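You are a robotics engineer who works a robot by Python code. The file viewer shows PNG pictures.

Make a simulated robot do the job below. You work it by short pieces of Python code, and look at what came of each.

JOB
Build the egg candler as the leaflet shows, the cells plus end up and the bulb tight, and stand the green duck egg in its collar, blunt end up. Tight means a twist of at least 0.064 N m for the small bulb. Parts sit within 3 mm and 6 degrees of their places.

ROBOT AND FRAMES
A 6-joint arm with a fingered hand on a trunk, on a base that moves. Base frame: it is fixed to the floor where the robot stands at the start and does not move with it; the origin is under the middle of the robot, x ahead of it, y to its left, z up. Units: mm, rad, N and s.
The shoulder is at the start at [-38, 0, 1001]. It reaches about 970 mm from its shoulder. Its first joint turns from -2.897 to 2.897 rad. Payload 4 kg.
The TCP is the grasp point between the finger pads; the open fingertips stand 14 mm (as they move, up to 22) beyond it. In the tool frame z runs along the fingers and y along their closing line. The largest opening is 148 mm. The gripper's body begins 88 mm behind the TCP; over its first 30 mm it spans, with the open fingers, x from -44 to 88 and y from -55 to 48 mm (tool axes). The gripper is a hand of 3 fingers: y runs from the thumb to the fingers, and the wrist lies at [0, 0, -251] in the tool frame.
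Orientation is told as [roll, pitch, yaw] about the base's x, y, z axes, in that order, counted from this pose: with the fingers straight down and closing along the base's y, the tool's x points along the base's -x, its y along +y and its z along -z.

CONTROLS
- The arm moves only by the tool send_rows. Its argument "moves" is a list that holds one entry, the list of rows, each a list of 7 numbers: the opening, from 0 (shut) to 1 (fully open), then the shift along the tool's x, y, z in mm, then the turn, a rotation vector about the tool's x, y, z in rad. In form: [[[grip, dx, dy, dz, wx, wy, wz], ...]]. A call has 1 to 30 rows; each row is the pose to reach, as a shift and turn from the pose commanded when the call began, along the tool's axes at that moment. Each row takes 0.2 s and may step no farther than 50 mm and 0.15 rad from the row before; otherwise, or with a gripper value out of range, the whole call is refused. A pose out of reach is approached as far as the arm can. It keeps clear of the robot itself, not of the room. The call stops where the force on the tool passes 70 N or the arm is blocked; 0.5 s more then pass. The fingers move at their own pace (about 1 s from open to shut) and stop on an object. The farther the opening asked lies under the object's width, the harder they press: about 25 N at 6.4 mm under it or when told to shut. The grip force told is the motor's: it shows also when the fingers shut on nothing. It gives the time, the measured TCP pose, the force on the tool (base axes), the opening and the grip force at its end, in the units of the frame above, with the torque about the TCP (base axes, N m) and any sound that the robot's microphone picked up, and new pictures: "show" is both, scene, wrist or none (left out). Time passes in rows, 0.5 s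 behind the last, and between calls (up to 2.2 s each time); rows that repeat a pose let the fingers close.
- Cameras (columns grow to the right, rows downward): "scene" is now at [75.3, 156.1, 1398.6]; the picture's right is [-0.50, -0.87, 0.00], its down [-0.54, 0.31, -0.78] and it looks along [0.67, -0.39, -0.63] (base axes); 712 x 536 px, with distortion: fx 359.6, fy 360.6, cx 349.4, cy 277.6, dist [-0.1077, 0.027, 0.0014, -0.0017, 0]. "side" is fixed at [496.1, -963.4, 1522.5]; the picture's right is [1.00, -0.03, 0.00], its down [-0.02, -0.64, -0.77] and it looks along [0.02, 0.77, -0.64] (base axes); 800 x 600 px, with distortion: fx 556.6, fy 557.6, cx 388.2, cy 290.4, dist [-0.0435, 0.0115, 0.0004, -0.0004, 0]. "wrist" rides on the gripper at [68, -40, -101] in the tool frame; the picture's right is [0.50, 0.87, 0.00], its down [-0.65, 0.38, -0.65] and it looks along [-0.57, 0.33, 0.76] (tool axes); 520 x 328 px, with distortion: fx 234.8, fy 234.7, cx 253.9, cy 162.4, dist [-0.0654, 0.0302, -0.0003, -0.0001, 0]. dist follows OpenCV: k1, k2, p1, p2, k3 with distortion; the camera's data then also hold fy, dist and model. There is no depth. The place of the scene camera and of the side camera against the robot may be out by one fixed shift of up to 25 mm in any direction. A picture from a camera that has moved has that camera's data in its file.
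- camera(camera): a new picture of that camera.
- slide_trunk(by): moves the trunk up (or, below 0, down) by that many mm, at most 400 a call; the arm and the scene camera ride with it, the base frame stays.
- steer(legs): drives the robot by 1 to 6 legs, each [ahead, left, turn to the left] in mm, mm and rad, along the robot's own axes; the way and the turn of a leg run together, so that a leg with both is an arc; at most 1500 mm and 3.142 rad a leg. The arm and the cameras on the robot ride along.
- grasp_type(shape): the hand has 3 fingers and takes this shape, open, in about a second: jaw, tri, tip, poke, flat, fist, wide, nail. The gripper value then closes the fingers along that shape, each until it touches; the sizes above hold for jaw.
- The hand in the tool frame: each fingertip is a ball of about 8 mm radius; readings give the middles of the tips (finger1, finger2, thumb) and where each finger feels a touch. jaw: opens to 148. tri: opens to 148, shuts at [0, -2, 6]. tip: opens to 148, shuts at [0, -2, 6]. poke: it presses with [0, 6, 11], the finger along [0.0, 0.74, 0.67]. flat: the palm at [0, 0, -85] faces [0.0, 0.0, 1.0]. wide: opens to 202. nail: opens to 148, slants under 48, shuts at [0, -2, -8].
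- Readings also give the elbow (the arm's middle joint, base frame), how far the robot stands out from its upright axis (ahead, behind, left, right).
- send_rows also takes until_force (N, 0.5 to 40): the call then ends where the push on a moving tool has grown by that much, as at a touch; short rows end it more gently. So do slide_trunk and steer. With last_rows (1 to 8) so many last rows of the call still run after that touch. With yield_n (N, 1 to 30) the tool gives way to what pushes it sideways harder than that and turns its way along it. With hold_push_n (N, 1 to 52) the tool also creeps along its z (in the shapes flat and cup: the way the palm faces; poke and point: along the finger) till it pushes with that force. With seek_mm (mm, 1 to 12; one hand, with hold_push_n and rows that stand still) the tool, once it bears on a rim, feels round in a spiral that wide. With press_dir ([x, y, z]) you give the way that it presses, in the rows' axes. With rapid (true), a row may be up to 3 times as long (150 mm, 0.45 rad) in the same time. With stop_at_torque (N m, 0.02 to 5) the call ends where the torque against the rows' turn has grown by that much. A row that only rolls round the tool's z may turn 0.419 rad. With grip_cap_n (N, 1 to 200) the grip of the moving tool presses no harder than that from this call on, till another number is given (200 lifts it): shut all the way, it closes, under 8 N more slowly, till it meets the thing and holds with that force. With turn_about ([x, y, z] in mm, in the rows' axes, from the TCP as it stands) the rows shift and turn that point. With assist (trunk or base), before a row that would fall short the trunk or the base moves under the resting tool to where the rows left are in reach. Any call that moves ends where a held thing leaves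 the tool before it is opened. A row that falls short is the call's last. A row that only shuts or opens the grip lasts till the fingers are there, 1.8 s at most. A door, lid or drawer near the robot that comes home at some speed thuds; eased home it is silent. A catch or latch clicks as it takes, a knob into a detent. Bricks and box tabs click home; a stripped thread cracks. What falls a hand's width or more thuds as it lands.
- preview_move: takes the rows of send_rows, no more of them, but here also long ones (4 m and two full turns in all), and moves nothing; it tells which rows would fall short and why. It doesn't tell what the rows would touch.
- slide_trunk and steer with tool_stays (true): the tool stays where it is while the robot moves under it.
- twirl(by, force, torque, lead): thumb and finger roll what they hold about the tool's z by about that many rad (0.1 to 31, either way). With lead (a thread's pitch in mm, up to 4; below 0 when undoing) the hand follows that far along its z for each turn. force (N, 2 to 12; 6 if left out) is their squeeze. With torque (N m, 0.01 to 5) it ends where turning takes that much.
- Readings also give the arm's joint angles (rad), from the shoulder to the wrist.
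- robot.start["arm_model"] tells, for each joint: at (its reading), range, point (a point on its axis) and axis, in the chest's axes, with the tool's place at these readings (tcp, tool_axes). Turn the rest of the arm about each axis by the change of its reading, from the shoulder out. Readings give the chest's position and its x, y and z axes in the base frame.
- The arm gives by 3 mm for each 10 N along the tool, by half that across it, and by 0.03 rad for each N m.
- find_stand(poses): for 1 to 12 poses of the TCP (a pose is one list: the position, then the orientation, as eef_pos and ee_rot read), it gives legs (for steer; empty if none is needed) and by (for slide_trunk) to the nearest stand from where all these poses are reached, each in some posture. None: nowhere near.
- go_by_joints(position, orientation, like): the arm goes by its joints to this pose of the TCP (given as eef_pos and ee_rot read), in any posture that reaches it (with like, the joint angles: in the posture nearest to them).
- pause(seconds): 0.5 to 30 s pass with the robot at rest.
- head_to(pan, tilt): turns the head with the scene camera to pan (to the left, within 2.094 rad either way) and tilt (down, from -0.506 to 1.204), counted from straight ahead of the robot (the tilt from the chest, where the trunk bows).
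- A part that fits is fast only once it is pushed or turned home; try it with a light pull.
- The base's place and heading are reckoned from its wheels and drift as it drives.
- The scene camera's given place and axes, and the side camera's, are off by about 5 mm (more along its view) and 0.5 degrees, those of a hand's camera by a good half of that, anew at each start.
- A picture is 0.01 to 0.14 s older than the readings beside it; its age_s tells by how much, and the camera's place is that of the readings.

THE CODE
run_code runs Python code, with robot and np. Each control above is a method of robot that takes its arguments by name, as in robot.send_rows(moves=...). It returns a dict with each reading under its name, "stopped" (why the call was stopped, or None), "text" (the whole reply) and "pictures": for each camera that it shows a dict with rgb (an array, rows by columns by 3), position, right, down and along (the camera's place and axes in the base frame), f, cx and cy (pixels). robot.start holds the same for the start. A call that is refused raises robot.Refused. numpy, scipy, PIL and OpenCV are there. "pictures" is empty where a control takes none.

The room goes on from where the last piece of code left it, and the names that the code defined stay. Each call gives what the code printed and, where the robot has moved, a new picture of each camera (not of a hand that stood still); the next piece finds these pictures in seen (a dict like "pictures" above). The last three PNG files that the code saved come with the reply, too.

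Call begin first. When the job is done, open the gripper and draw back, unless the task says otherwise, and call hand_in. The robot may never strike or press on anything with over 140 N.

Request:
begin()

```text
The code runs in /workdir/runs/start0.
time_s: 0.0
eef_pos: [208.9, -365.6, 1133.4]
ee_rot: [-0.001, 0.001, 0.0]
wrist_force: [0.1, 0.4, -0.5]
moment: [0.02, 0.01, -0.02]
width: 147.6
gripper_force: 0.0
shape: jaw
fingertips: [[70.6, 41.1, 6.4], [-71.3, 41.2, 6.1], [-0.5, -81.7, 6.5]]
joint angles: [1.141, 0.058, 0.0, 1.475, 0.18, 1.527, -2.714]
elbow: [59.9, -52.7, 1359.0]
trunk travel left (down, up): [-150.0, 167.0]
robot x, y, heading: [0.4, 0.7, -0.002]
stands out: [292.0, 316.0, 363.0, 457.0]
chest position: [-67.6, 0.1, 1006.7]
chest axes: [[0.9806, 0.0, -0.196], [0.0, 1.0, 0.0], [0.196, 0.0, 0.9806]]
head pan, tilt: [-0.524, 0.681]
at 0 s; pictures: scene, wrist, side
```

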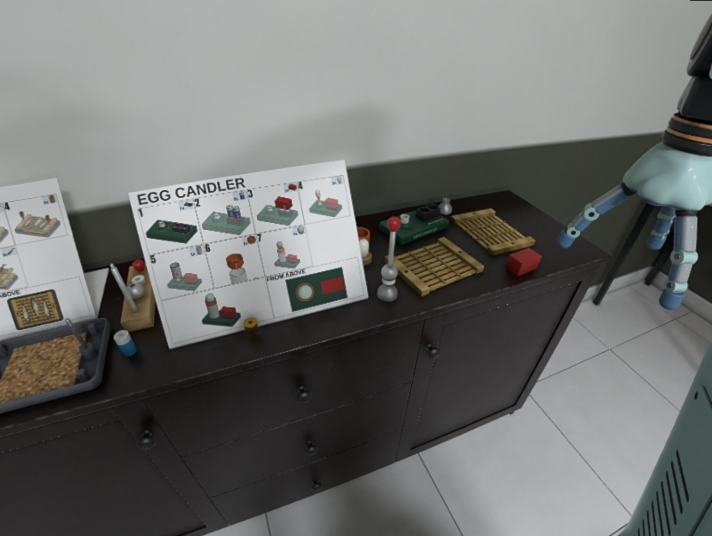

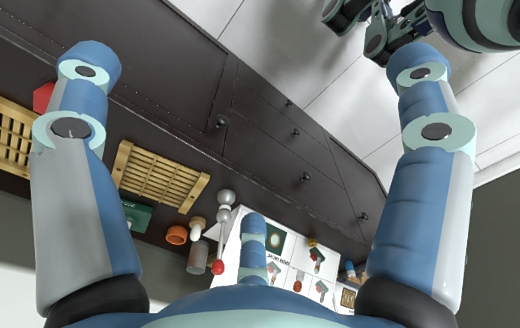

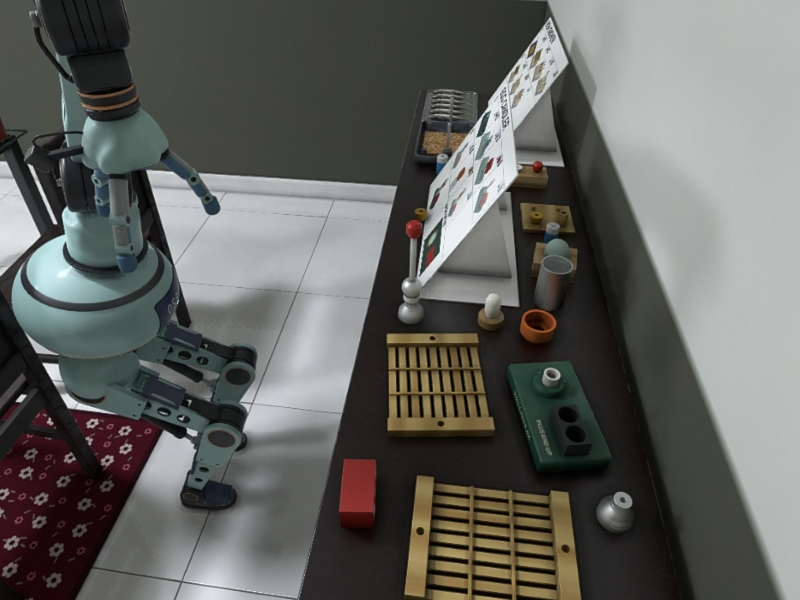

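```python
import cv2, numpy as np
from PIL import Image
s=robot.start
for k,v in s.items():
    if k=='pictures':
        for c,p in v.items():
            print(c,{kk:(vv if kk!='rgb' else vv.shape) for kk,vv in p.items()})
    else: print(k,v)
def crop(p,x0,y0,x1,y1,sc,name):
    im=p['rgb'] if isinstance(p,dict) else p
    c=im[y0:y1,x0:x1]
    c=cv2.resize(c,None,fx=sc,fy=sc,interpolation=cv2.INTER_CUBIC)
    Image.fromarray(c).save(name)
crop(s['pictures']['scene'],120,150,380,360,5,'a.png')
crop(s['pictures']['side'],380,130,660,560,3,'b.png')
```

```text
stopped None
text time_s: 0.0
eef_pos: [208.9, -365.6, 1133.4]
ee_rot: [-0.001, 0.001, 0.0]
wrist_force: [0.1, 0.4, -0.5]
moment: [0.02, 0.01, -0.02]
width: 147.6
gripper_force: 0.0
shape: jaw
fingertips: [[70.6, 41.1, 6.4], [-71.3, 41.2, 6.1], [-0.5, -81.7, 6.5]]
joint angles: [1.141, 0.058, 0.0, 1.475, 0.18, 1.527, -2.714]
elbow: [59.9, -52.7, 1359.0]
trunk travel left (down, up): [-150.0, 167.0]
robot x, y, heading: [0.4, 0.7, -0.002]
stands out: [292.0, 316.0, 363.0, 457.0]
chest position: [-67.6, 0.1, 1006.7]
chest axes: [[0.9806, 0.0, -0.196], [0.0, 1.0, 0.0], [0.196, 0.0, 0.9806]]
head pan, tilt: [-0.524, 0.681]
time_s 0.0
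eef_pos [208.9, -365.6, 1133.4]
ee_rot [-0.001, 0.001, 0.0]
wrist_force [0.1, 0.4, -0.5]
moment [0.02, 0.01, -0.02]
width 147.6
gripper_force 0.0
shape jaw
fingertips [[70.6, 41.1, 6.4], [-71.3, 41.2, 6.1], [-0.5, -81.7, 6.5]]
joint angles [1.141, 0.058, 0.0, 1.475, 0.18, 1.527, -2.714]
elbow [59.9, -52.7, 1359.0]
trunk travel left (down, up) [-150.0, 167.0]
robot x, y, heading [0.4, 0.7, -0.002]
stands out [292.0, 316.0, 363.0, 457.0]
chest position [-67.6, 0.1, 1006.7]
chest axes [[0.9806, 0.0, -0.196], [0.0, 1.0, 0.0], [0.196, 0.0, 0.9806]]
head pan, tilt [-0.524, 0.681]
scene {'position': array([  75.3,  156.1, 1398.6]), 'right': array([-0.5002, -0.8659,  0.    ]), 'down': array([-0.5445,  0.3145, -0.7775]), 'along': array([ 0.6733, -0.3889, -0.6288]), 'f': 359.6, 'cx': 349.4, 'cy': 277.6, 'fy': 360.6, 'dist': array([-0.1077,  0.027 ,  0.0014, -0.0017,  0.    ]), 'model': 'radial', 'age_s': 0.045, 'rgb': (536, 712, 3)}
wrist {'position': array([ 140. , -406.2, 1232.7]), 'right': array([-5.013e-01,  8.653e-01,  6.000e-04]), 'down': array([0.6541, 0.3786, 0.6548]), 'along': array([ 0.5664,  0.3286, -0.7558]), 'f': 234.8, 'cx': 253.9, 'cy': 162.4, 'fy': 234.7, 'dist': array([-0.0654,  0.0302, -0.0003, -0.0001,  0.    ]), 'model': 'radial', 'age_s': 0.049, 'rgb': (328, 520, 3)}
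side {'position': array([ 496.1, -963.4, 1522.5]), 'right': array([ 0.9995, -0.0314,  0.    ]), 'down': array([-0.02  , -0.6355, -0.7719]), 'along': array([ 0.0242,  0.7715, -0.6358]), 'f': 556.6, 'cx': 388.2, 'cy': 290.4, 'fy': 557.6, 'dist': array([-0.0435,  0.0115,  0.0004, -0.0004,  0.    ]), 'model': 'radial', 'age_s': 0.056, 'rgb': (600, 800, 3)}
arm_model {'at': [1.14179, 0.05672, 0.0, 1.47568, 0.17994, 1.52664, -2.71329], 'range': [[-2.86234, 2.86234], [-1.46608, 2.05949], [0.0, 0.0], [0.03491, 2.56563], [-2.86234, 2.86234], [-2.00713, 2.00713], [-3.00197, 3.00197]], 'point': [[30.0, 0.0, -167.5], [30.0, 0.0, 0.0], [32.7, -5.8, 112.1], [54.6, -53.9, 371.6], [100.0, -153.0, 413.9], [197.7, -366.6, 422.9], [211.4, -366.6, 354.3]], 'axis': [[0.0, 0.0, -1.0], [0.9094, 0.4159, 0.0], [0.0, 0.0, 0.0], [0.9094, 0.4159, 0.0], [0.4156, -0.9087, 0.0384], [0.8919, 0.4154, 0.1788], [0.1966, 0.0, -0.9805]], 'slides': [False, False, False, False, False, False, False], 'tcp': [246.9, -366.6, 177.1], 'tool_axes': [[-0.9805, -0.0002, -0.1966], [-0.0002, 1.0, 0.0], [0.1966, 0.0, -0.9805]]}
at 0 s; pictures: a.png, b.png
```

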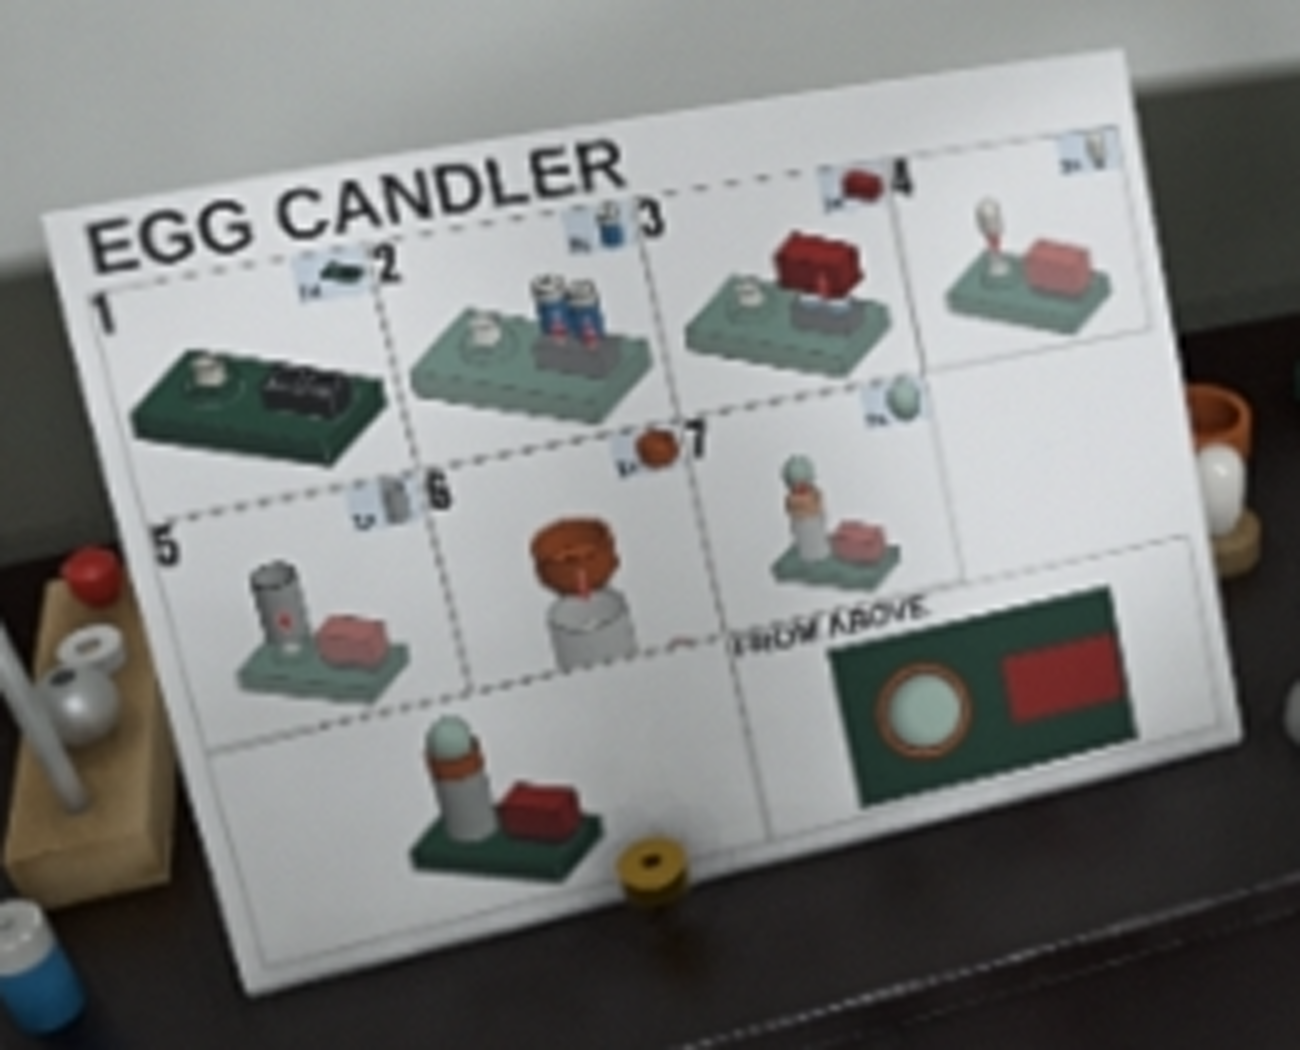

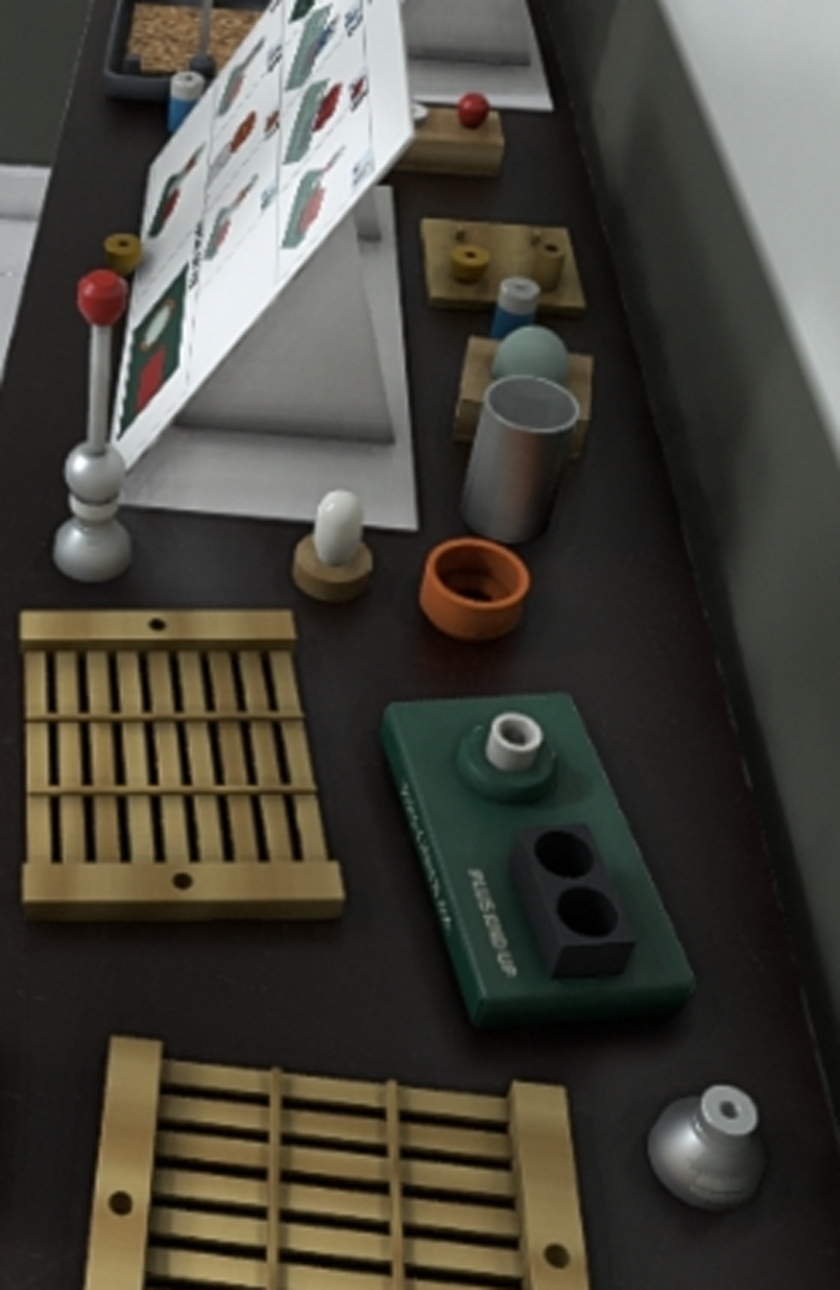

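```python
from scipy.spatial.transform import Rotation as Rot
np.set_printoptions(precision=2,suppress=True,linewidth=160)
def Kof(p): return np.array([[p['f'],0,p['cx']],[0,p.get('fy',p['f']),p['cy']],[0,0,1.]])
def Rof(p): 
    M=np.array([p['right'],p['down'],p['along']]); U,_,Vt=np.linalg.svd(M); return U@Vt
def ray(p,u,v):
    n=cv2.undistortPointsIter(np.array([[[u,v]]],float),Kof(p),np.array(p['dist'],float),None,None,(3,50,1e-9))[0,0]
    d=Rof(p).T@np.array([n[0],n[1],1.]); return np.array(p['position'],float),d/np.linalg.norm(d)
def proj(p,X):
    X=np.atleast_2d(np.array(X,float)); c=(X-np.array(p['position']))@Rof(p).T
    uv,_=cv2.projectPoints(c,np.zeros(3),np.zeros(3),Kof(p),np.array(p['dist'],float)); return uv[:,0,:].squeeze()
def onz(p,u,v,z):
    o,d=ray(p,u,v); return o+d*(z-o[2])/d[2]
def tri(obs):
    A=np.zeros((3,3));b=np.zeros(3);rs=[]
    for p,u,v in obs:
        o,d=ray(p,u,v);M=np.eye(3)-np.outer(d,d);A+=M;b+=M@o;rs.append((o,M))
    X=np.linalg.solve(A,b); return X,np.array([np.linalg.norm(M@(X-o)) for o,M in rs])
P0=robot.start['pictures'];sc,sd,wr=P0['scene'],P0['side'],P0['wrist']
print('red ball',tri([(sc,394,224),(sd,414,229),(wr,218,267)]))
print('yellow',tri([(sc,250.5,322),(sd,421,212)]))
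print('bulb top',tri([(sc,364,241),(sd,493,297)]))
print('socket',tri([(sc,405,216),(sd,552,374)]))
print('cell1 top',tri([(sc,121,334),(sd,442,157)]))
print('redball2',tri([(sc,138,265),(sd,537,166)]))
print('grid corner',tri([(sc,422,296),(sd,388,436)]))
print('knob top',tri([(sc,446,199),(sd,623,499)]))
crop(sc,340,170,620,330,4,'a.png')
crop(wr,0,60,400,328,3,'b.png')
```

```text
red ball (array([ 562.82, -233.45, 1033.91]), array([ 5.26,  8.94, 11.6 ]))
yellow (array([601.17,  77.95, 884.61]), array([1.25, 1.25]))
bulb top (array([ 698.07, -246.09,  913.54]), array([1.45, 1.45]))
socket (array([ 756.74, -416.86,  907.33]), array([1.53, 1.53]))
cell1 top (array([671.7 , 308.82, 903.  ]), array([3.11, 3.11]))
redball2 (array([898.76, 259.66, 900.23]), array([2.51, 2.51]))
grid corner (array([ 550.44, -379.36,  754.54]), array([43.95, 43.95]))
knob top (array([ 799.2 , -611.39,  893.35]), array([2.14, 2.14]))
at 0 s; pictures: a.png, b.png
```

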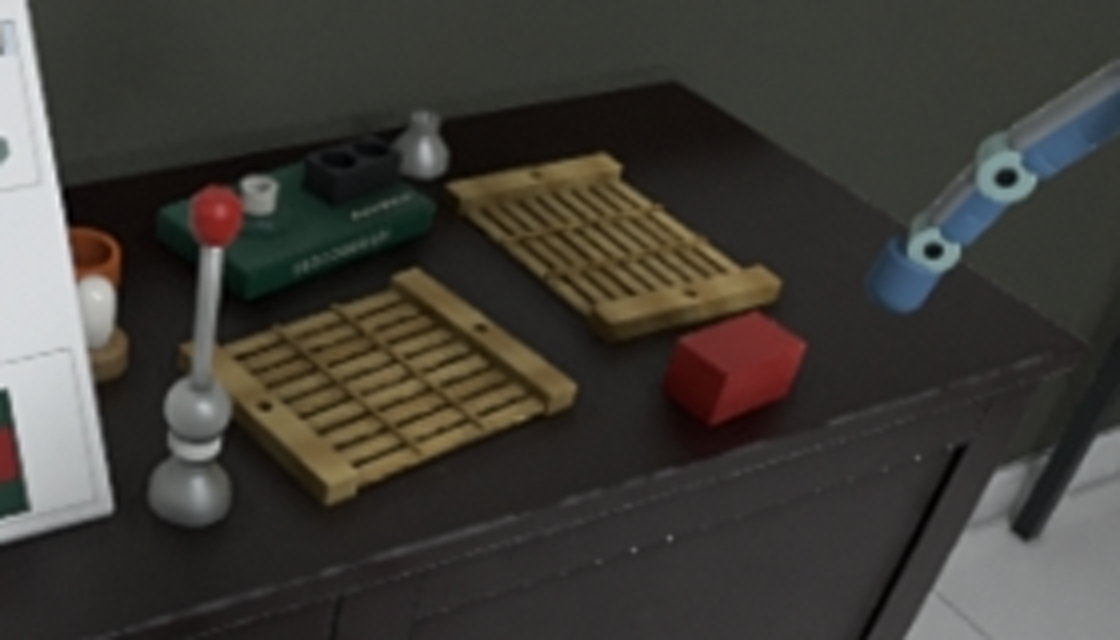

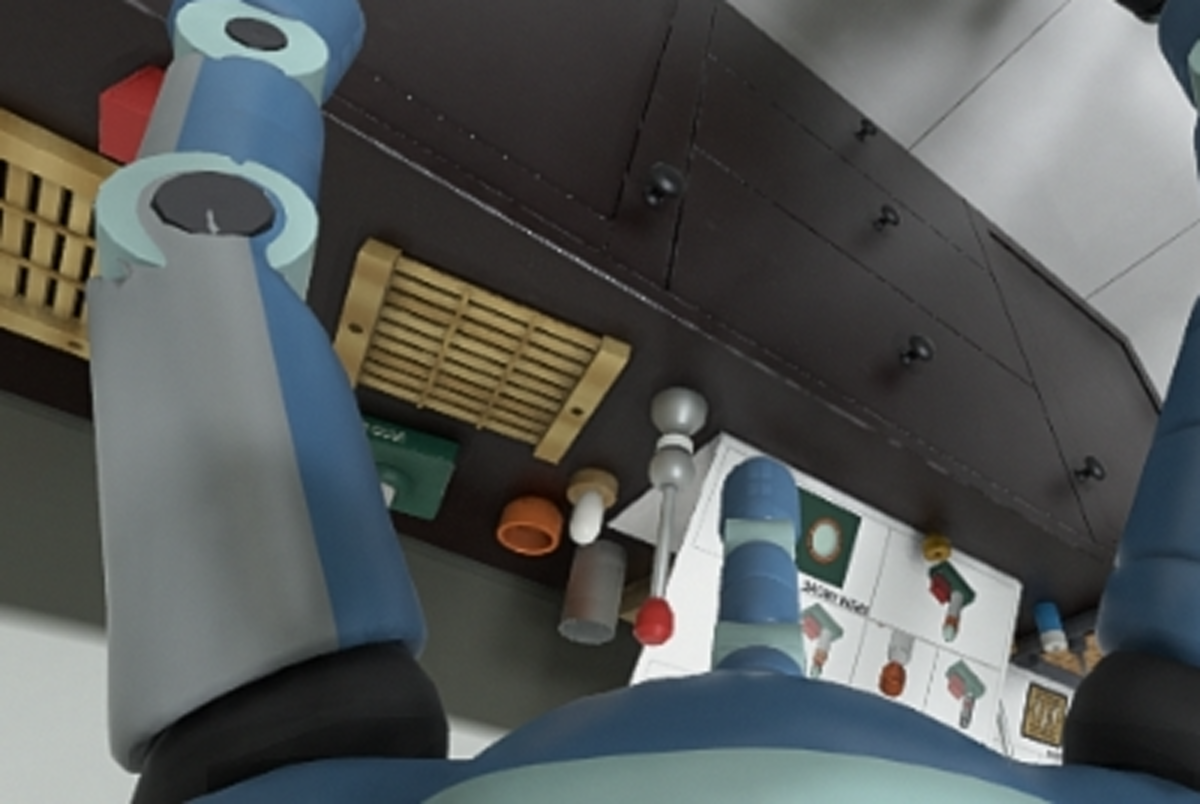

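```python
print('grid corner',tri([(sc,422.5,292),(sd,387.5,334)]))
print('grid corner',tri([(sc,484,267),(sd,388,430)]))
print('grid hole',tri([(sc,406,271.5),(sd,432.5,338),(wr,192,197)]))
print('grid hole',tri([(sc,460.5,252),(sd,440.5,423.5),(wr,119,169)]))
print('grid hole',tri([(sc,512.5,243.5),(sd,420.3,531)]))
print('grid hole',tri([(sc,474.5,214),(sd,565.5,548.5)]))
for n,(u,v) in dict(edge1=(300,598),edge2=(420,92),back1=(690,590),back2=(565,165),cover=(358,490),leafFR=(419,296),leafBR=(519,305),tube=(550,302),collar=(538,334),bulbh=(490,322),egg=(555,270),cell2=(550,243),toy=(411,315),baseA=(507,370),baseB=(540,472),baseC=(611,465)).items():
    print(n,onz(sd,u,v,860))
print('edge',onz(sc,611,257,860),onz(sc,512,191,860),onz(sc,5,430,860))
r=robot.head_to(pan=0.3,tilt=0.65); Image.fromarray(r['pictures']['scene']['rgb']).save('a.png'); H1=r['pictures']['scene']
r=robot.head_to(pan=-1.5,tilt=0.9); Image.fromarray(r['pictures']['scene']['rgb']).save('b.png')
r=robot.head_to(pan=1.5,tilt=0.9); Image.fromarray(r['pictures']['scene']['rgb']).save('c.png')
r=robot.head_to(pan=-0.1,tilt=0.65)
```

```text
grid corner (array([ 515.77, -287.11,  869.93]), array([0.45, 0.45]))
grid corner (array([ 511.42, -480.92,  868.97]), array([0.51, 0.51]))
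grid hole (array([ 592.27, -307.57,  866.78]), array([ 6.61,  8.58, 12.77]))
grid hole (array([ 585.62, -480.33,  867.73]), array([ 6.3 ,  7.1 , 11.85]))
grid hole (array([ 546.5 , -631.12,  869.22]), array([0.91, 0.91]))
grid hole (array([ 717.98, -659.22,  868.64]), array([0.7, 0.7]))
edge1 [ 404.67 -701.69  860.  ]
edge2 [659.87 874.22 860.  ]
back1 [ 851.04 -710.21  860.  ]
back2 [996.94 337.82 860.  ]
cover [ 468.95 -568.47  860.  ]
leafFR [ 577.77 -177.55  860.  ]
leafBR [ 757.86 -208.62  860.  ]
tube [ 816.75 -202.13  860.  ]
collar [ 774.52 -284.89  860.  ]
bulbh [ 697.13 -252.09  860.  ]
egg [ 851.42 -106.76  860.  ]
cell2 [865.49 -14.08 860.  ]
toy [ 559.68 -229.38  860.  ]
baseA [ 705.02 -365.24  860.  ]
baseB [ 714.   -550.29  860.  ]
baseC [ 814.12 -543.56  860.  ]
edge [ 372.   -843.08  860.  ] [ 785.56 -920.15  860.  ] [591.19 518.95 860.  ]
at 9 s; pictures: scene, wrist, side, a.png, b.png, c.png
```

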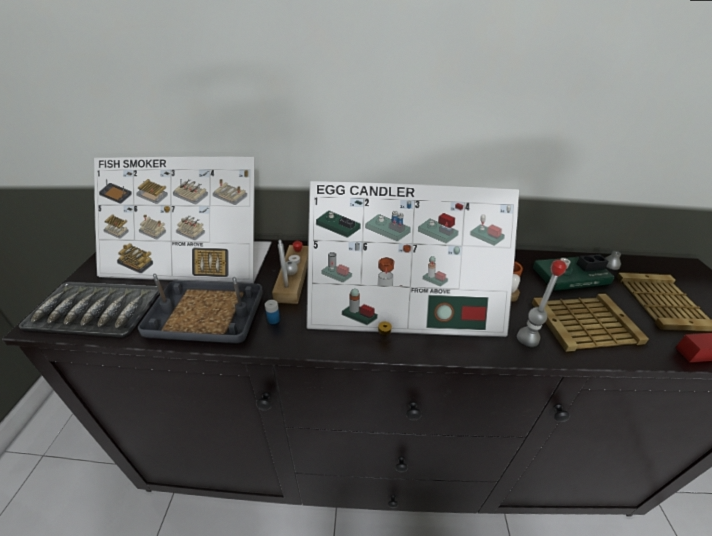

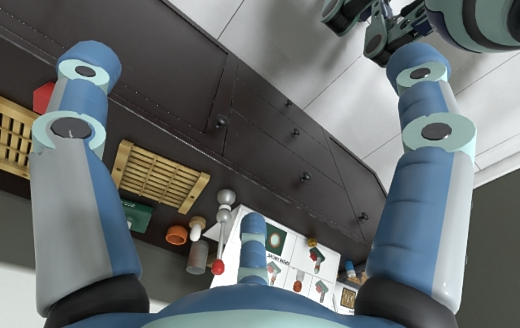

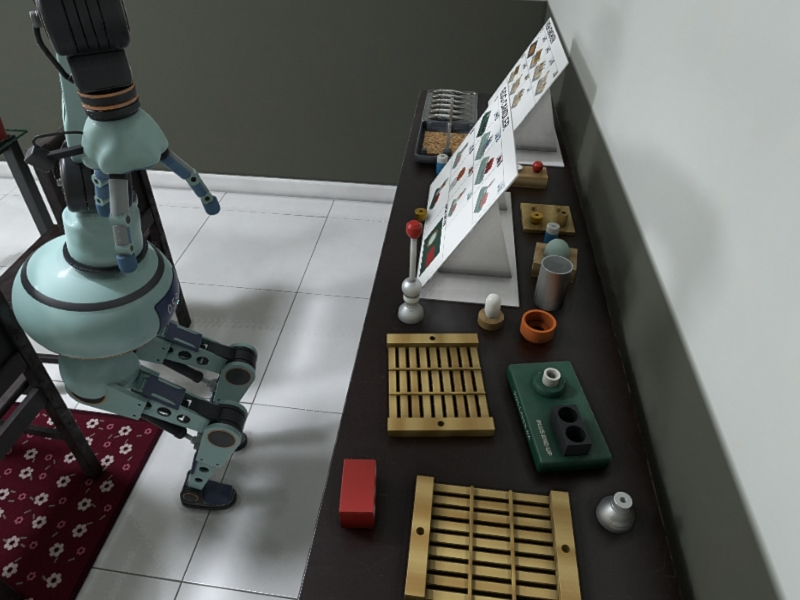

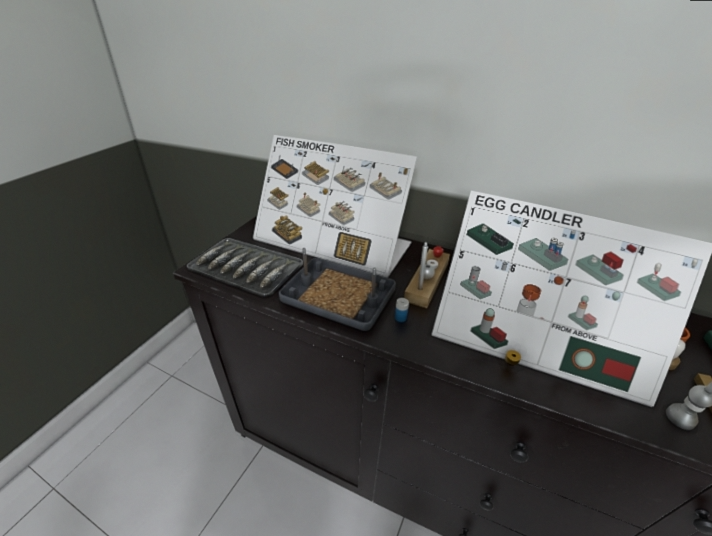

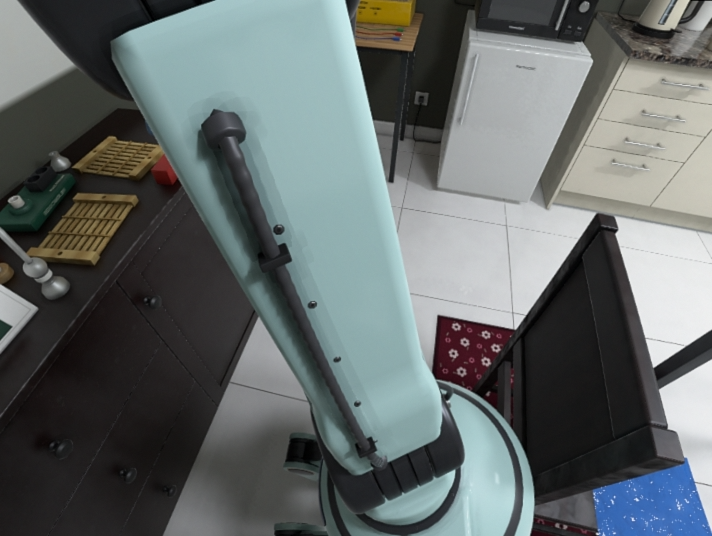

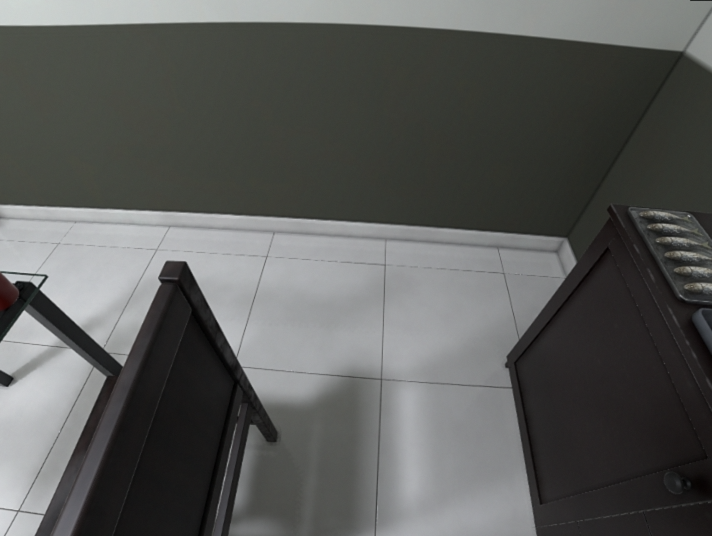

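```python
TH=-0.161
EA=np.array([np.cos(TH),np.sin(TH),0]);EL=np.array([-np.sin(TH),np.cos(TH),0])
def al(X): X=np.array(X,float); return np.array([X@EA,X@EL,X[2]])
def xy(a,l,z): return a*EA+l*EL+np.array([0,0,z])
for n,o in dict(TR=[(sc,344.6,160),(sd,517.5,177)],BR=[(sc,368.5,298),(sd,419,287)],TL=[(sc,128.5,193),(sd,503,103)],BL=[(sc,169.5,349),(sd,429,190)]).items():
    X,e=tri(o);print(n,X,e,al(X))
for n,X in dict(sock=[757,-417,907],cell1=[672,309,903],cell2=[865,-14,900],egg=[851,-107,900],tube=[816,-190,900],collar=[774,-285,880],bulb=[697,-248,900],cover=[469,-568,880],toy=[563,-233,1034]).items(): print(n,al(X))
def P(X,yaw=-1.7): return list(map(float,X))+[0,0,yaw]
for nm,ps in dict(base=[P([757,-417,900]),P([757,-417,1080]),P([765,-500,900])],
   egg=[P([851,-107,890]),P([851,-107,1080]),P([865,-14,890]),P([865,-14,1080])],
   all=[P([851,-107,890]),P([851,-107,1080]),P([865,-14,890]),P([757,-417,900]),P([757,-417,1080]),P([765,-500,900])],
   cell1=[P([672,309,890]),P([672,309,1100])]).items():
    try:
        r=robot.find_stand(poses=ps);print(nm,r['text'])
    except Exception as e: print(nm,e)
```

```text
TR [ 718.71 -204.99 1118.54] [1.68 1.68] [ 742.27  -87.13 1118.54]
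BR [ 570.84 -171.7   869.59] [8.98 8.98] [590.99 -77.97 869.59]
TL [ 787.16  206.76 1098.59] [23.05 23.05] [ 743.84  330.27 1098.59]
BL [636.78 237.24 852.69] [5.32 5.32] [590.52 336.26 852.69]
sock [ 814.06 -290.26  907.  ]
cell1 [613.77 412.73 903.  ]
cell2 [856.06 124.85 900.  ]
egg [857.15  30.8  900.  ]
tube [835.91 -56.73 900.  ]
collar [ 809.68 -157.24  880.  ]
bulb [ 727.74 -133.06  900.  ]
cover [ 553.99 -485.47  880.  ]
toy [ 593.07 -139.73 1034.  ]
base legs: [[225.0, -150.0, 0.0]]
by: 100.0
egg legs: [[225.0, 0.0, 0.0], [0.0, 0.0, 1.571]]
by: 100.0
all legs: [[225.0, -150.0, 0.0], [0.0, 0.0, 1.571]]
by: 100.0
cell1 legs: [[225.0, 150.0, 0.0]]
by: 100.0
at 9 s; pictures: scene, wrist, side
```

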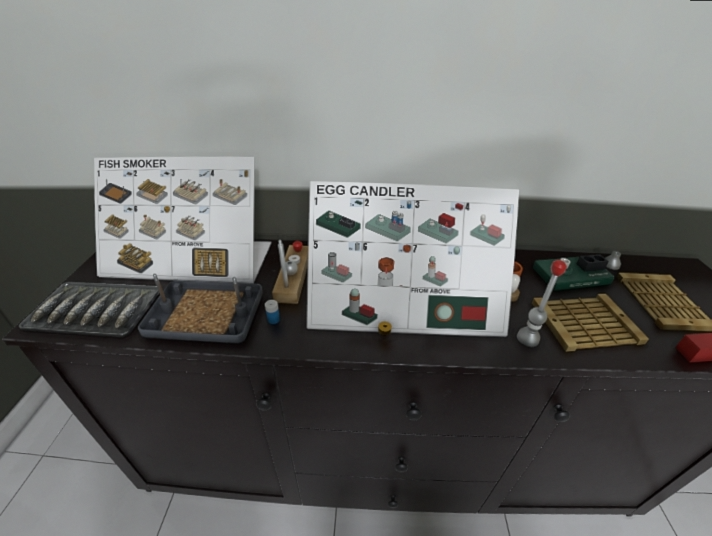

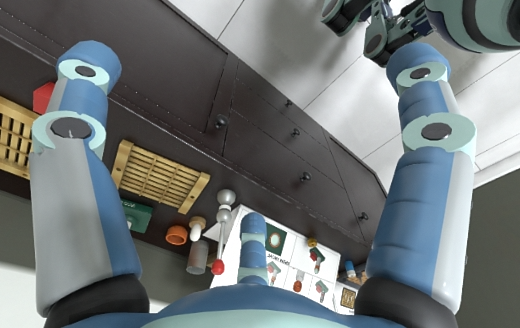

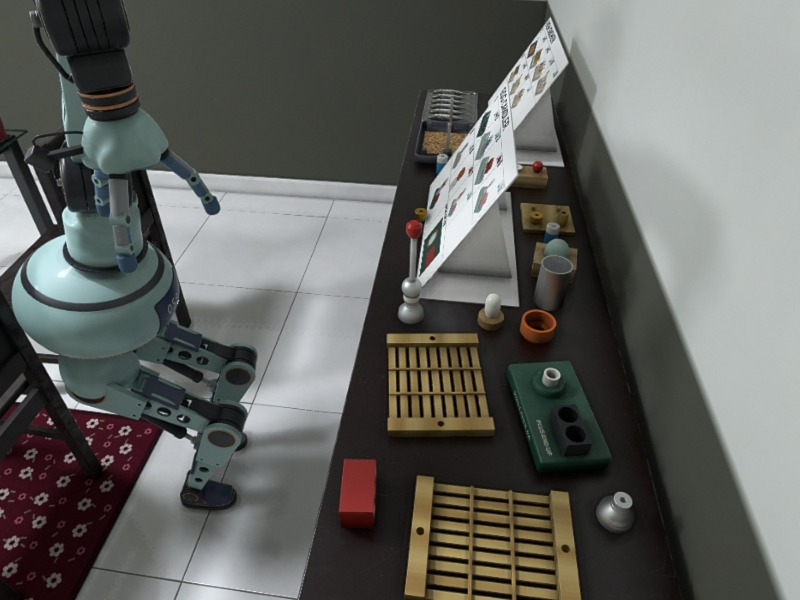

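```python
R0=np.diag([-1.,1,-1])
S={}
def upd(r):
    for k,v in r.items():
        if k not in('pictures',): S[k]=v
    return r
def Rrpy(rpy): return Rot.from_euler('xyz',rpy).as_matrix()@R0
def rpyR(R): return Rot.from_matrix(R@R0).as_euler('xyz')
def cur(): return np.array(S['eef_pos'],float),Rrpy(S['ee_rot'])
def brief(r,tag=''):
    print(tag,'pos',r.get('eef_pos'),'al',al(r['eef_pos']),'rot',r.get('ee_rot'),'F',r.get('wrist_force'),'M',r.get('moment'),'w',r.get('width'),'gf',r.get('gripper_force'),'stop',r.get('stopped'))
    known=('time_s','eef_pos','ee_rot','wrist_force','moment','width','gripper_force','shape','fingertips','joint angles','elbow','trunk travel','robot x','stands out','chest ','head pan')
    ex=[l for l in r['text'].split('\n') if l.strip() and not l.startswith(known)]
    if ex: print('   ',' | '.join(ex))
G={'g':1.0}
def mkrows(p,R,g,step=40,astep=0.12,n=None,p0=None,Rc=None):
    if p0 is None: p0,Rc=cur()
    d=Rc.T@(np.array(p,float)-p0); w=Rot.from_matrix(Rc.T@R).as_rotvec()
    if n is None: n=int(max(1,np.ceil(np.linalg.norm(d)/step),np.ceil(np.linalg.norm(w)/astep)))
    return [[float(g),*map(float,d*(i+1)/n),*map(float,w*(i+1)/n)] for i in range(n)]
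def goto(p,R=None,g=None,step=35,astep=0.12,quiet=False,**kw):
    if g is not None: G['g']=g
    if R is None: R=cur()[1]
    elif np.isscalar(R): R=Rrpy([0,0,R])
    for it in range(6):
        rows=mkrows(p,R,G['g'],step,astep)
        more=len(rows)>30
        r=upd(robot.send_rows(moves=[rows[:30]],**kw))
        if r['stopped'] or not more: break
    if not quiet or r['stopped']: brief(r)
    return r
def prev(p,R):
    if np.isscalar(R): R=Rrpy([0,0,R])
    rows=mkrows(p,R,G['g'],step=100,astep=0.3)
    print(robot.preview_move(moves=[rows])['text'])
def cam(c):
    r=robot.camera(camera=c); return r['pictures'][c]
r=robot.camera(camera='wrist');print(r['text'],r.keys())
r=upd(robot.slide_trunk(by=100));print(r['text'])
```

```text
taken dict_keys(['stopped', 'text', 'taken', 'pictures'])
time_s: 10.6
eef_pos: [209.3, -366.8, 1232.8]
ee_rot: [-0.001, 0.001, 0.0]
wrist_force: [-0.6, -0.2, 0.6]
moment: [0.01, -0.02, -0.02]
width: 147.6
gripper_force: 0.1
shape: jaw
fingertips: [[70.6, 41.1, 6.4], [-71.3, 41.2, 6.1], [-0.5, -81.7, 6.5]]
joint angles: [1.117, 0.066, 0.0, 1.482, 0.14, 1.525, -2.69]
elbow: [55.0, -56.8, 1459.9]
trunk travel left (down, up): [-250.0, 67.0]
robot x, y, heading: [0.4, 0.7, -0.002]
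stands out: [292.0, 293.0, 343.0, 457.0]
chest position: [-61.1, -0.7, 1102.3]
chest axes: [[0.9881, 0.0, -0.1538], [0.0, 1.0, 0.0], [0.1538, 0.0, 0.9881]]
head pan, tilt: [-0.098, 0.649]
at 11 s; pictures: scene, wrist, side
```

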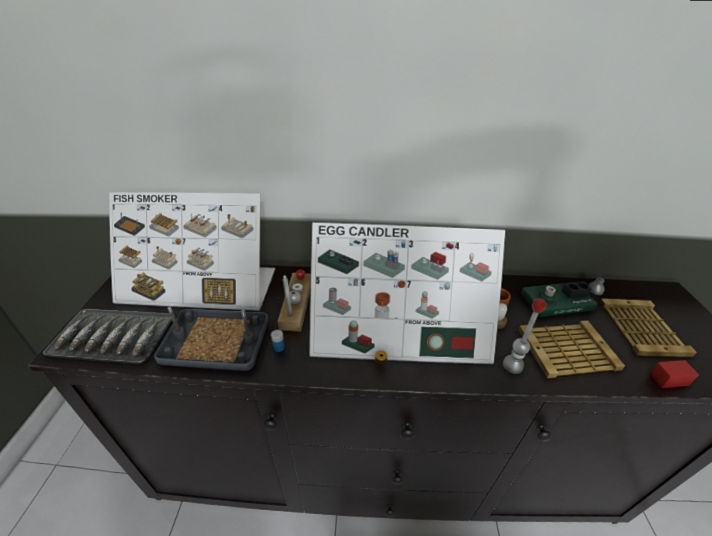

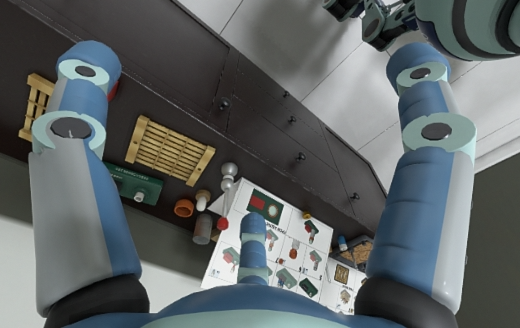

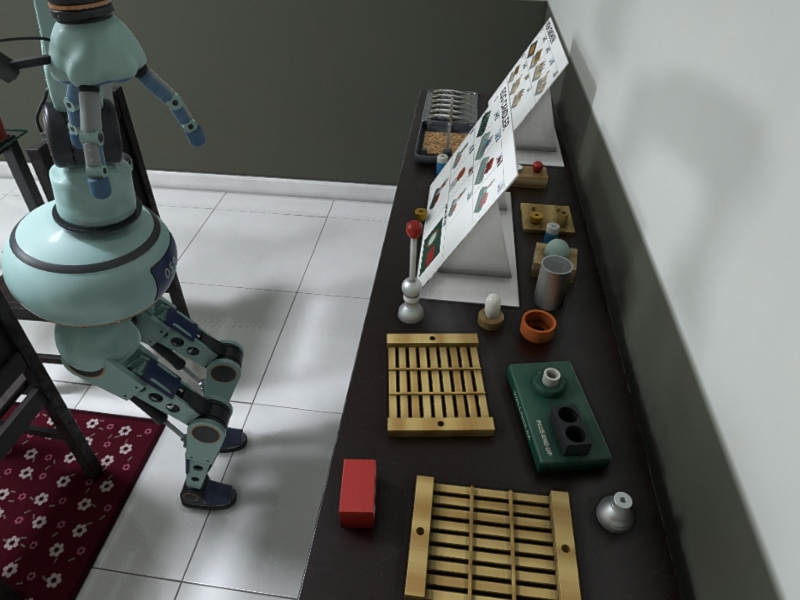

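```python
def ony(p,u,v,y):
    o,d=ray(p,u,v); return o+d*(y-o[1])/d[1]
p=seen['side']
print('toe',onz(p,237,497,15),onz(p,247,440,15))
print('knee',ony(p,232,420,-130),ony(p,243,360,130))
print('belly',ony(p,177,262,-30))
c=seen['scene']; print(c['position'])
for n,o in dict(knobR=[(sc,433,350),(wr,221,122),(seen['wrist'],223,106),(c,544,433)],knobM=[(sc,302,392),(wr,305,178),(seen['wrist'],300,157),(c,408,429)]).items():
    X,e=tri(o);print(n,X,e,al(X))
print('edge',al(onz(c,400,391,856)),al(onz(c,60,369,856)),al(onz(c,700,398,856)))
print('back',al(onz(c,600,279,856)),al(onz(c,285,263,856)))
print('floor',al(onz(c,400,519,60)))
```

```text
toe [ 76.94 -78.05  15.  ] [ 74.47 122.86  15.  ]
knee [ 150.08 -130.    446.19] [121.54 130.   378.7 ]
belly [ 88.66 -30.   840.6 ]
[  81.8  199.2 1499.5]
knobR [ 471.84 -318.96  690.99] [3.62 4.7  2.62 1.53] [ 516.87 -239.19  690.99]
knobM [529.92  12.54 680.85] [6.86 2.8  5.59 2.49] [521.06  97.33 680.85]
edge [507.49 131.39 856.  ] [502.4  914.77 856.  ] [ 507.98 -538.8   856.  ]
back [ 937.62 -516.56  856.  ] [957.4  469.13 856.  ]
floor [519.85  55.3   60.  ]
at 11 s; pictures: none, as the robot has not moved
```

```python
tgt=xy(275,-100,0)
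r=upd(robot.steer(legs=[[140,-40,0]]));print(r['robot x, y, heading'],r['stopped'])
r=upd(robot.steer(legs=[[0,0,TH-r['robot x, y, heading'][2]]]));print(r['robot x, y, heading'],r['stopped'])
x,y,h=r['robot x, y, heading'];d=tgt[:2]-[x,y]
r=upd(robot.steer(legs=[[float(d[0]*np.cos(h)+d[1]*np.sin(h)),float(-d[0]*np.sin(h)+d[1]*np.cos(h)),0]]));print(r['text'])
r=upd(robot.head_to(pan=-0.2,tilt=0.95))
```

```text
[137.8, -39.5, -0.002] None
[137.9, -42.1, -0.16] None
time_s: 19.5
eef_pos: [389.5, -524.3, 1232.1]
ee_rot: [-0.001, 0.0, -0.159]
wrist_force: [-0.2, -0.5, -0.2]
moment: [-0.01, 0.04, -0.02]
width: 147.6
gripper_force: 0.0
shape: jaw
fingertips: [[70.6, 41.1, 6.4], [-71.3, 41.2, 6.1], [-0.5, -81.7, 6.5]]
joint angles: [1.119, 0.066, 0.0, 1.48, 0.14, 1.527, -2.69]
elbow: [286.3, -194.0, 1459.6]
trunk travel left (down, up): [-250.0, 67.0]
robot x, y, heading: [242.0, -127.2, -0.165]
stands out: [293.0, 293.0, 343.0, 457.0]
chest position: [181.4, -119.3, 1102.1]
chest axes: [[0.9754, -0.1572, -0.1544], [0.1591, 0.9873, 0.0], [0.1524, -0.0246, 0.988]]
head pan, tilt: [-0.098, 0.651]
stops so far: 1
stopped in leg 1: the robot was blocked (the scanner: something stands in the base's way); the commanded pose is now the measured one
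at 21 s; pictures: scene, wrist, side
```

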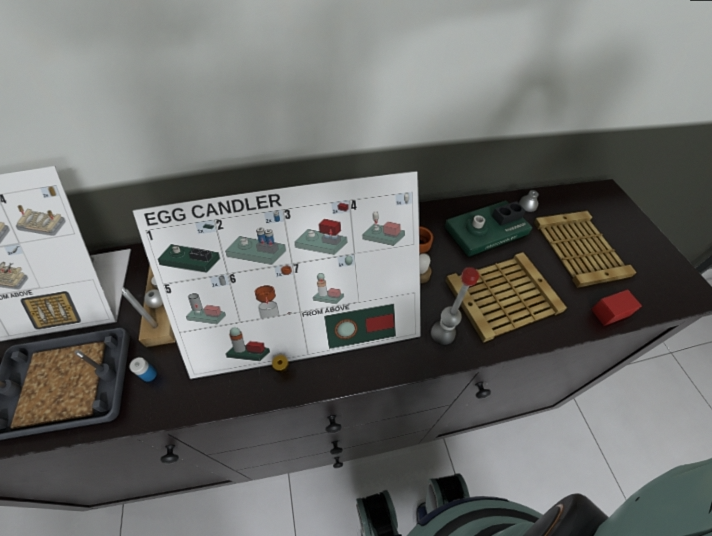

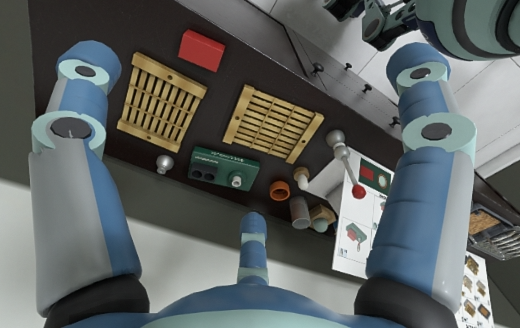

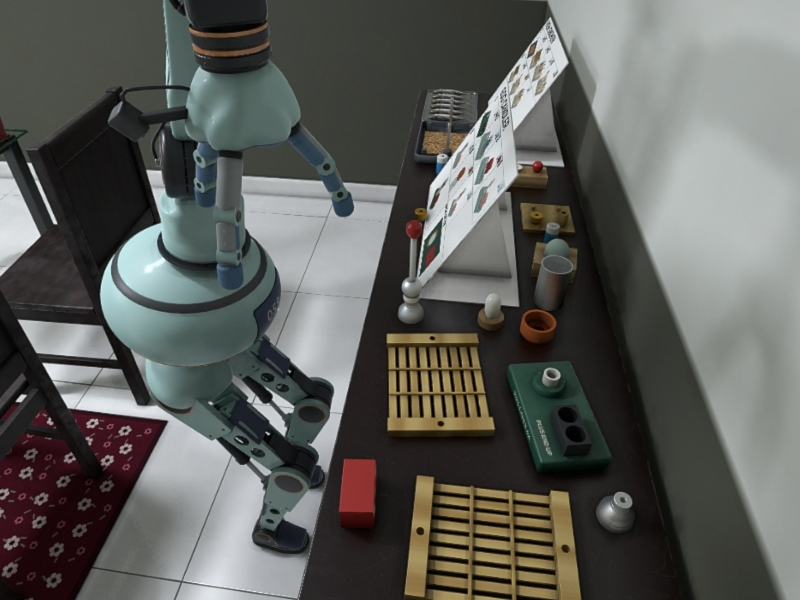

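```python
for nm,X in dict(sock=[757,-417,900],sockH=[757,-417,1100],hold=[768,-505,900],egg=[851,-107,890],eggH=[851,-107,1100],cell2=[865,-14,890],cell2H=[865,-14,1140],cell1=[672,309,890],cell1H=[672,309,1180],cover=[469,-568,880]).items():
    print(nm,end=': ');prev(X,-0.6)
r=goto(xy(760,-350,1100),TH,g=1.0)
print(r['joint angles'],r['elbow'],r['chest position'])
```

```text
sock: every row is in reach
fingertips at the last pose, as now bent (base frame): [[722.0, -343.0, 894.0], [839.0, -423.0, 894.0], [711.0, -484.0, 894.0]]
sockH: every row is in reach
fingertips at the last pose, as now bent (base frame): [[722.0, -343.0, 1094.0], [839.0, -423.0, 1094.0], [711.0, -485.0, 1094.0]]
hold: every row is in reach
fingertips at the last pose, as now bent (base frame): [[733.0, -431.0, 894.0], [850.0, -511.0, 894.0], [722.0, -572.0, 894.0]]
egg: every row is in reach
fingertips at the last pose, as now bent (base frame): [[816.0, -33.0, 885.0], [934.0, -113.0, 885.0], [805.0, -174.0, 885.0]]
eggH: every row is in reach
fingertips at the last pose, as now bent (base frame): [[816.0, -33.0, 1095.0], [933.0, -113.0, 1095.0], [805.0, -175.0, 1095.0]]
cell2: every row is in reach
fingertips at the last pose, as now bent (base frame): [[830.0, 60.0, 885.0], [948.0, -20.0, 885.0], [820.0, -81.0, 885.0]]
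cell2H: would fall short: row 8 (row 8: the arm is stretched; short by 4.0 mm and 0.0 rad; the last pose is in reach with the trunk moved by 50.0 mm; with assist the robot looks for a place from which the rows are in reach)
fingertips at the last pose, as now bent (base frame): [[830.0, 60.0, 1135.0], [947.0, -20.0, 1135.0], [819.0, -82.0, 1135.0]]
cell1: would fall short: row 2, 3, 4, 5, 6, 7, 8, 9, 10 (row 2: the arm would meet the robot's body; short by 25.0 mm and 0.017 rad; another posture of the arm reaches the last pose; with assist the robot looks for a place from which the rows are in reach)
fingertips at the last pose, as now bent (base frame): [[638.0, 383.0, 885.0], [755.0, 303.0, 885.0], [627.0, 242.0, 885.0]]
cell1H: would fall short: row 2, 3, 4, 5, 6, 7, 8, 9 (row 2: the arm would meet the robot's body; short by 50.0 mm and 0.017 rad; another posture of the arm reaches the last pose; with assist the robot looks for a place from which the rows are in reach)
fingertips at the last pose, as now bent (base frame): [[637.0, 383.0, 1175.0], [755.0, 303.0, 1175.0], [627.0, 241.0, 1175.0]]
cover: every row is in reach
fingertips at the last pose, as now bent (base frame): [[434.0, -494.0, 874.0], [551.0, -574.0, 874.0], [423.0, -635.0, 874.0]]
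 pos [694.3, -466.2, 1101.2] al [ 760.06 -348.87 1101.2 ] rot [-0.001, 0.001, -0.161] F [0.1, 0.1, -0.3] M [0.0, 0.0, 0.04] w 147.6 gf 0.1 stop None
    joints allow a turn about the tool's z of: [5.061, -0.873] | stops so far: 1
[0.49, 0.478, 0.0, 1.15, 0.072, 1.379, -2.07] [420.2, -256.2, 1381.4] [181.4, -119.2, 1102.1]
at 23 s; pictures: scene, wrist, side
```

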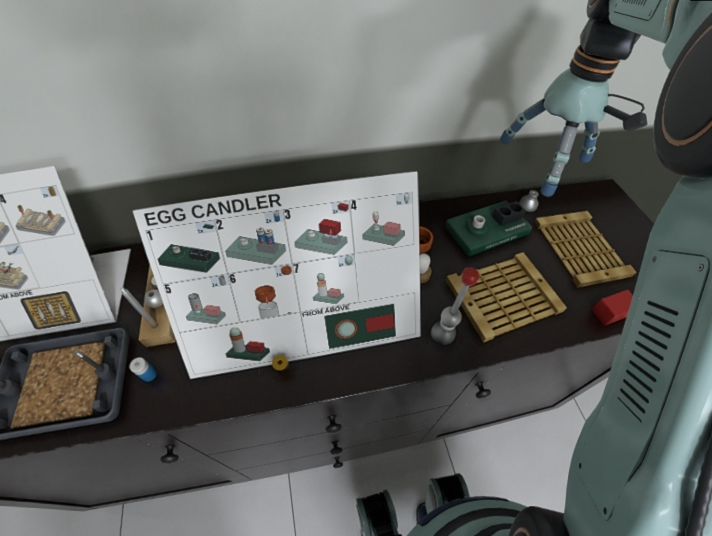

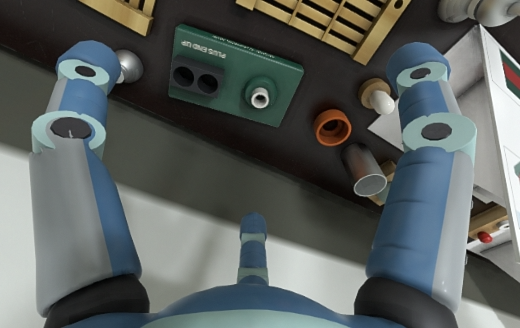

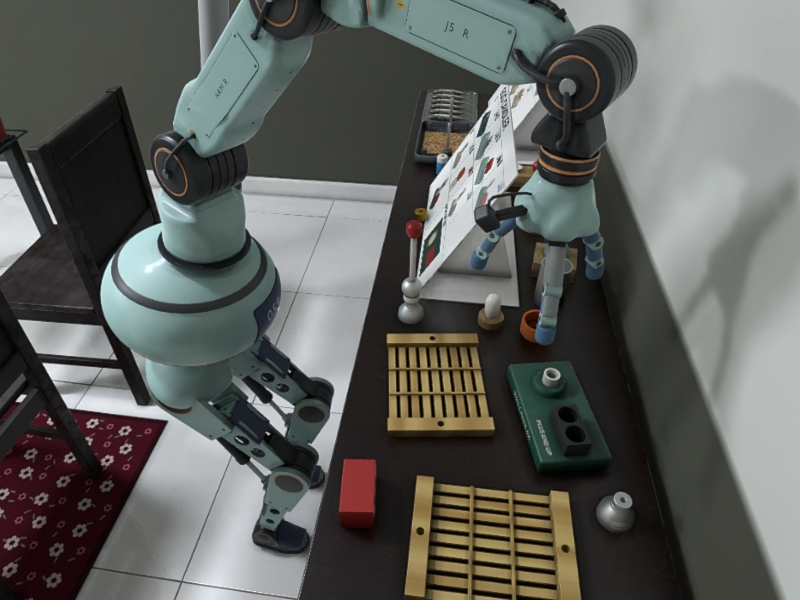

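```python
r=upd(robot.head_to(pan=0.0,tilt=0.85)); c=r['pictures']['scene']
def rectify(p,TL,TR,BL,W=1400,H=990):
    TL,TR,BL=map(np.array,(TL,TR,BL))
    u,v=np.meshgrid(np.linspace(-.03,1.03,W),np.linspace(-.03,1.03,H))
    X=TL+u[...,None]*(TR-TL)+v[...,None]*(BL-TL)
    uv=projn(p,X.reshape(-1,3)).reshape(H,W,2).astype(np.float32)
    return cv2.remap(p['rgb'],uv[...,0],uv[...,1],cv2.INTER_CUBIC)
def projn(p,X):
    c=(np.asarray(X,float)-np.array(p['position']))@Rof(p).T
    x=c[...,0]/c[...,2];y=c[...,1]/c[...,2];k1,k2,p1,p2,k3=p['dist'];r2=x*x+y*y;f=1+k1*r2+k2*r2*r2
    xd=x*f+2*p1*x*y+p2*(r2+2*x*x);yd=y*f+p1*(r2+2*y*y)+2*p2*x*y
    return np.stack([p['f']*xd+p['cx'],p['fy']*yd+p['cy']],-1)
LTL,LTR,LBL=xy(742,333,1115),xy(742,-87,1115),xy(590,333,858)
Image.fromarray(rectify(c,LTL,LTR,LBL)).save('a.png')
W1=cam('wrist');crop(W1,150,10,420,210,5,'b.png')
```

```text
at 24 s; pictures: scene, wrist, side, a.png, b.png
```

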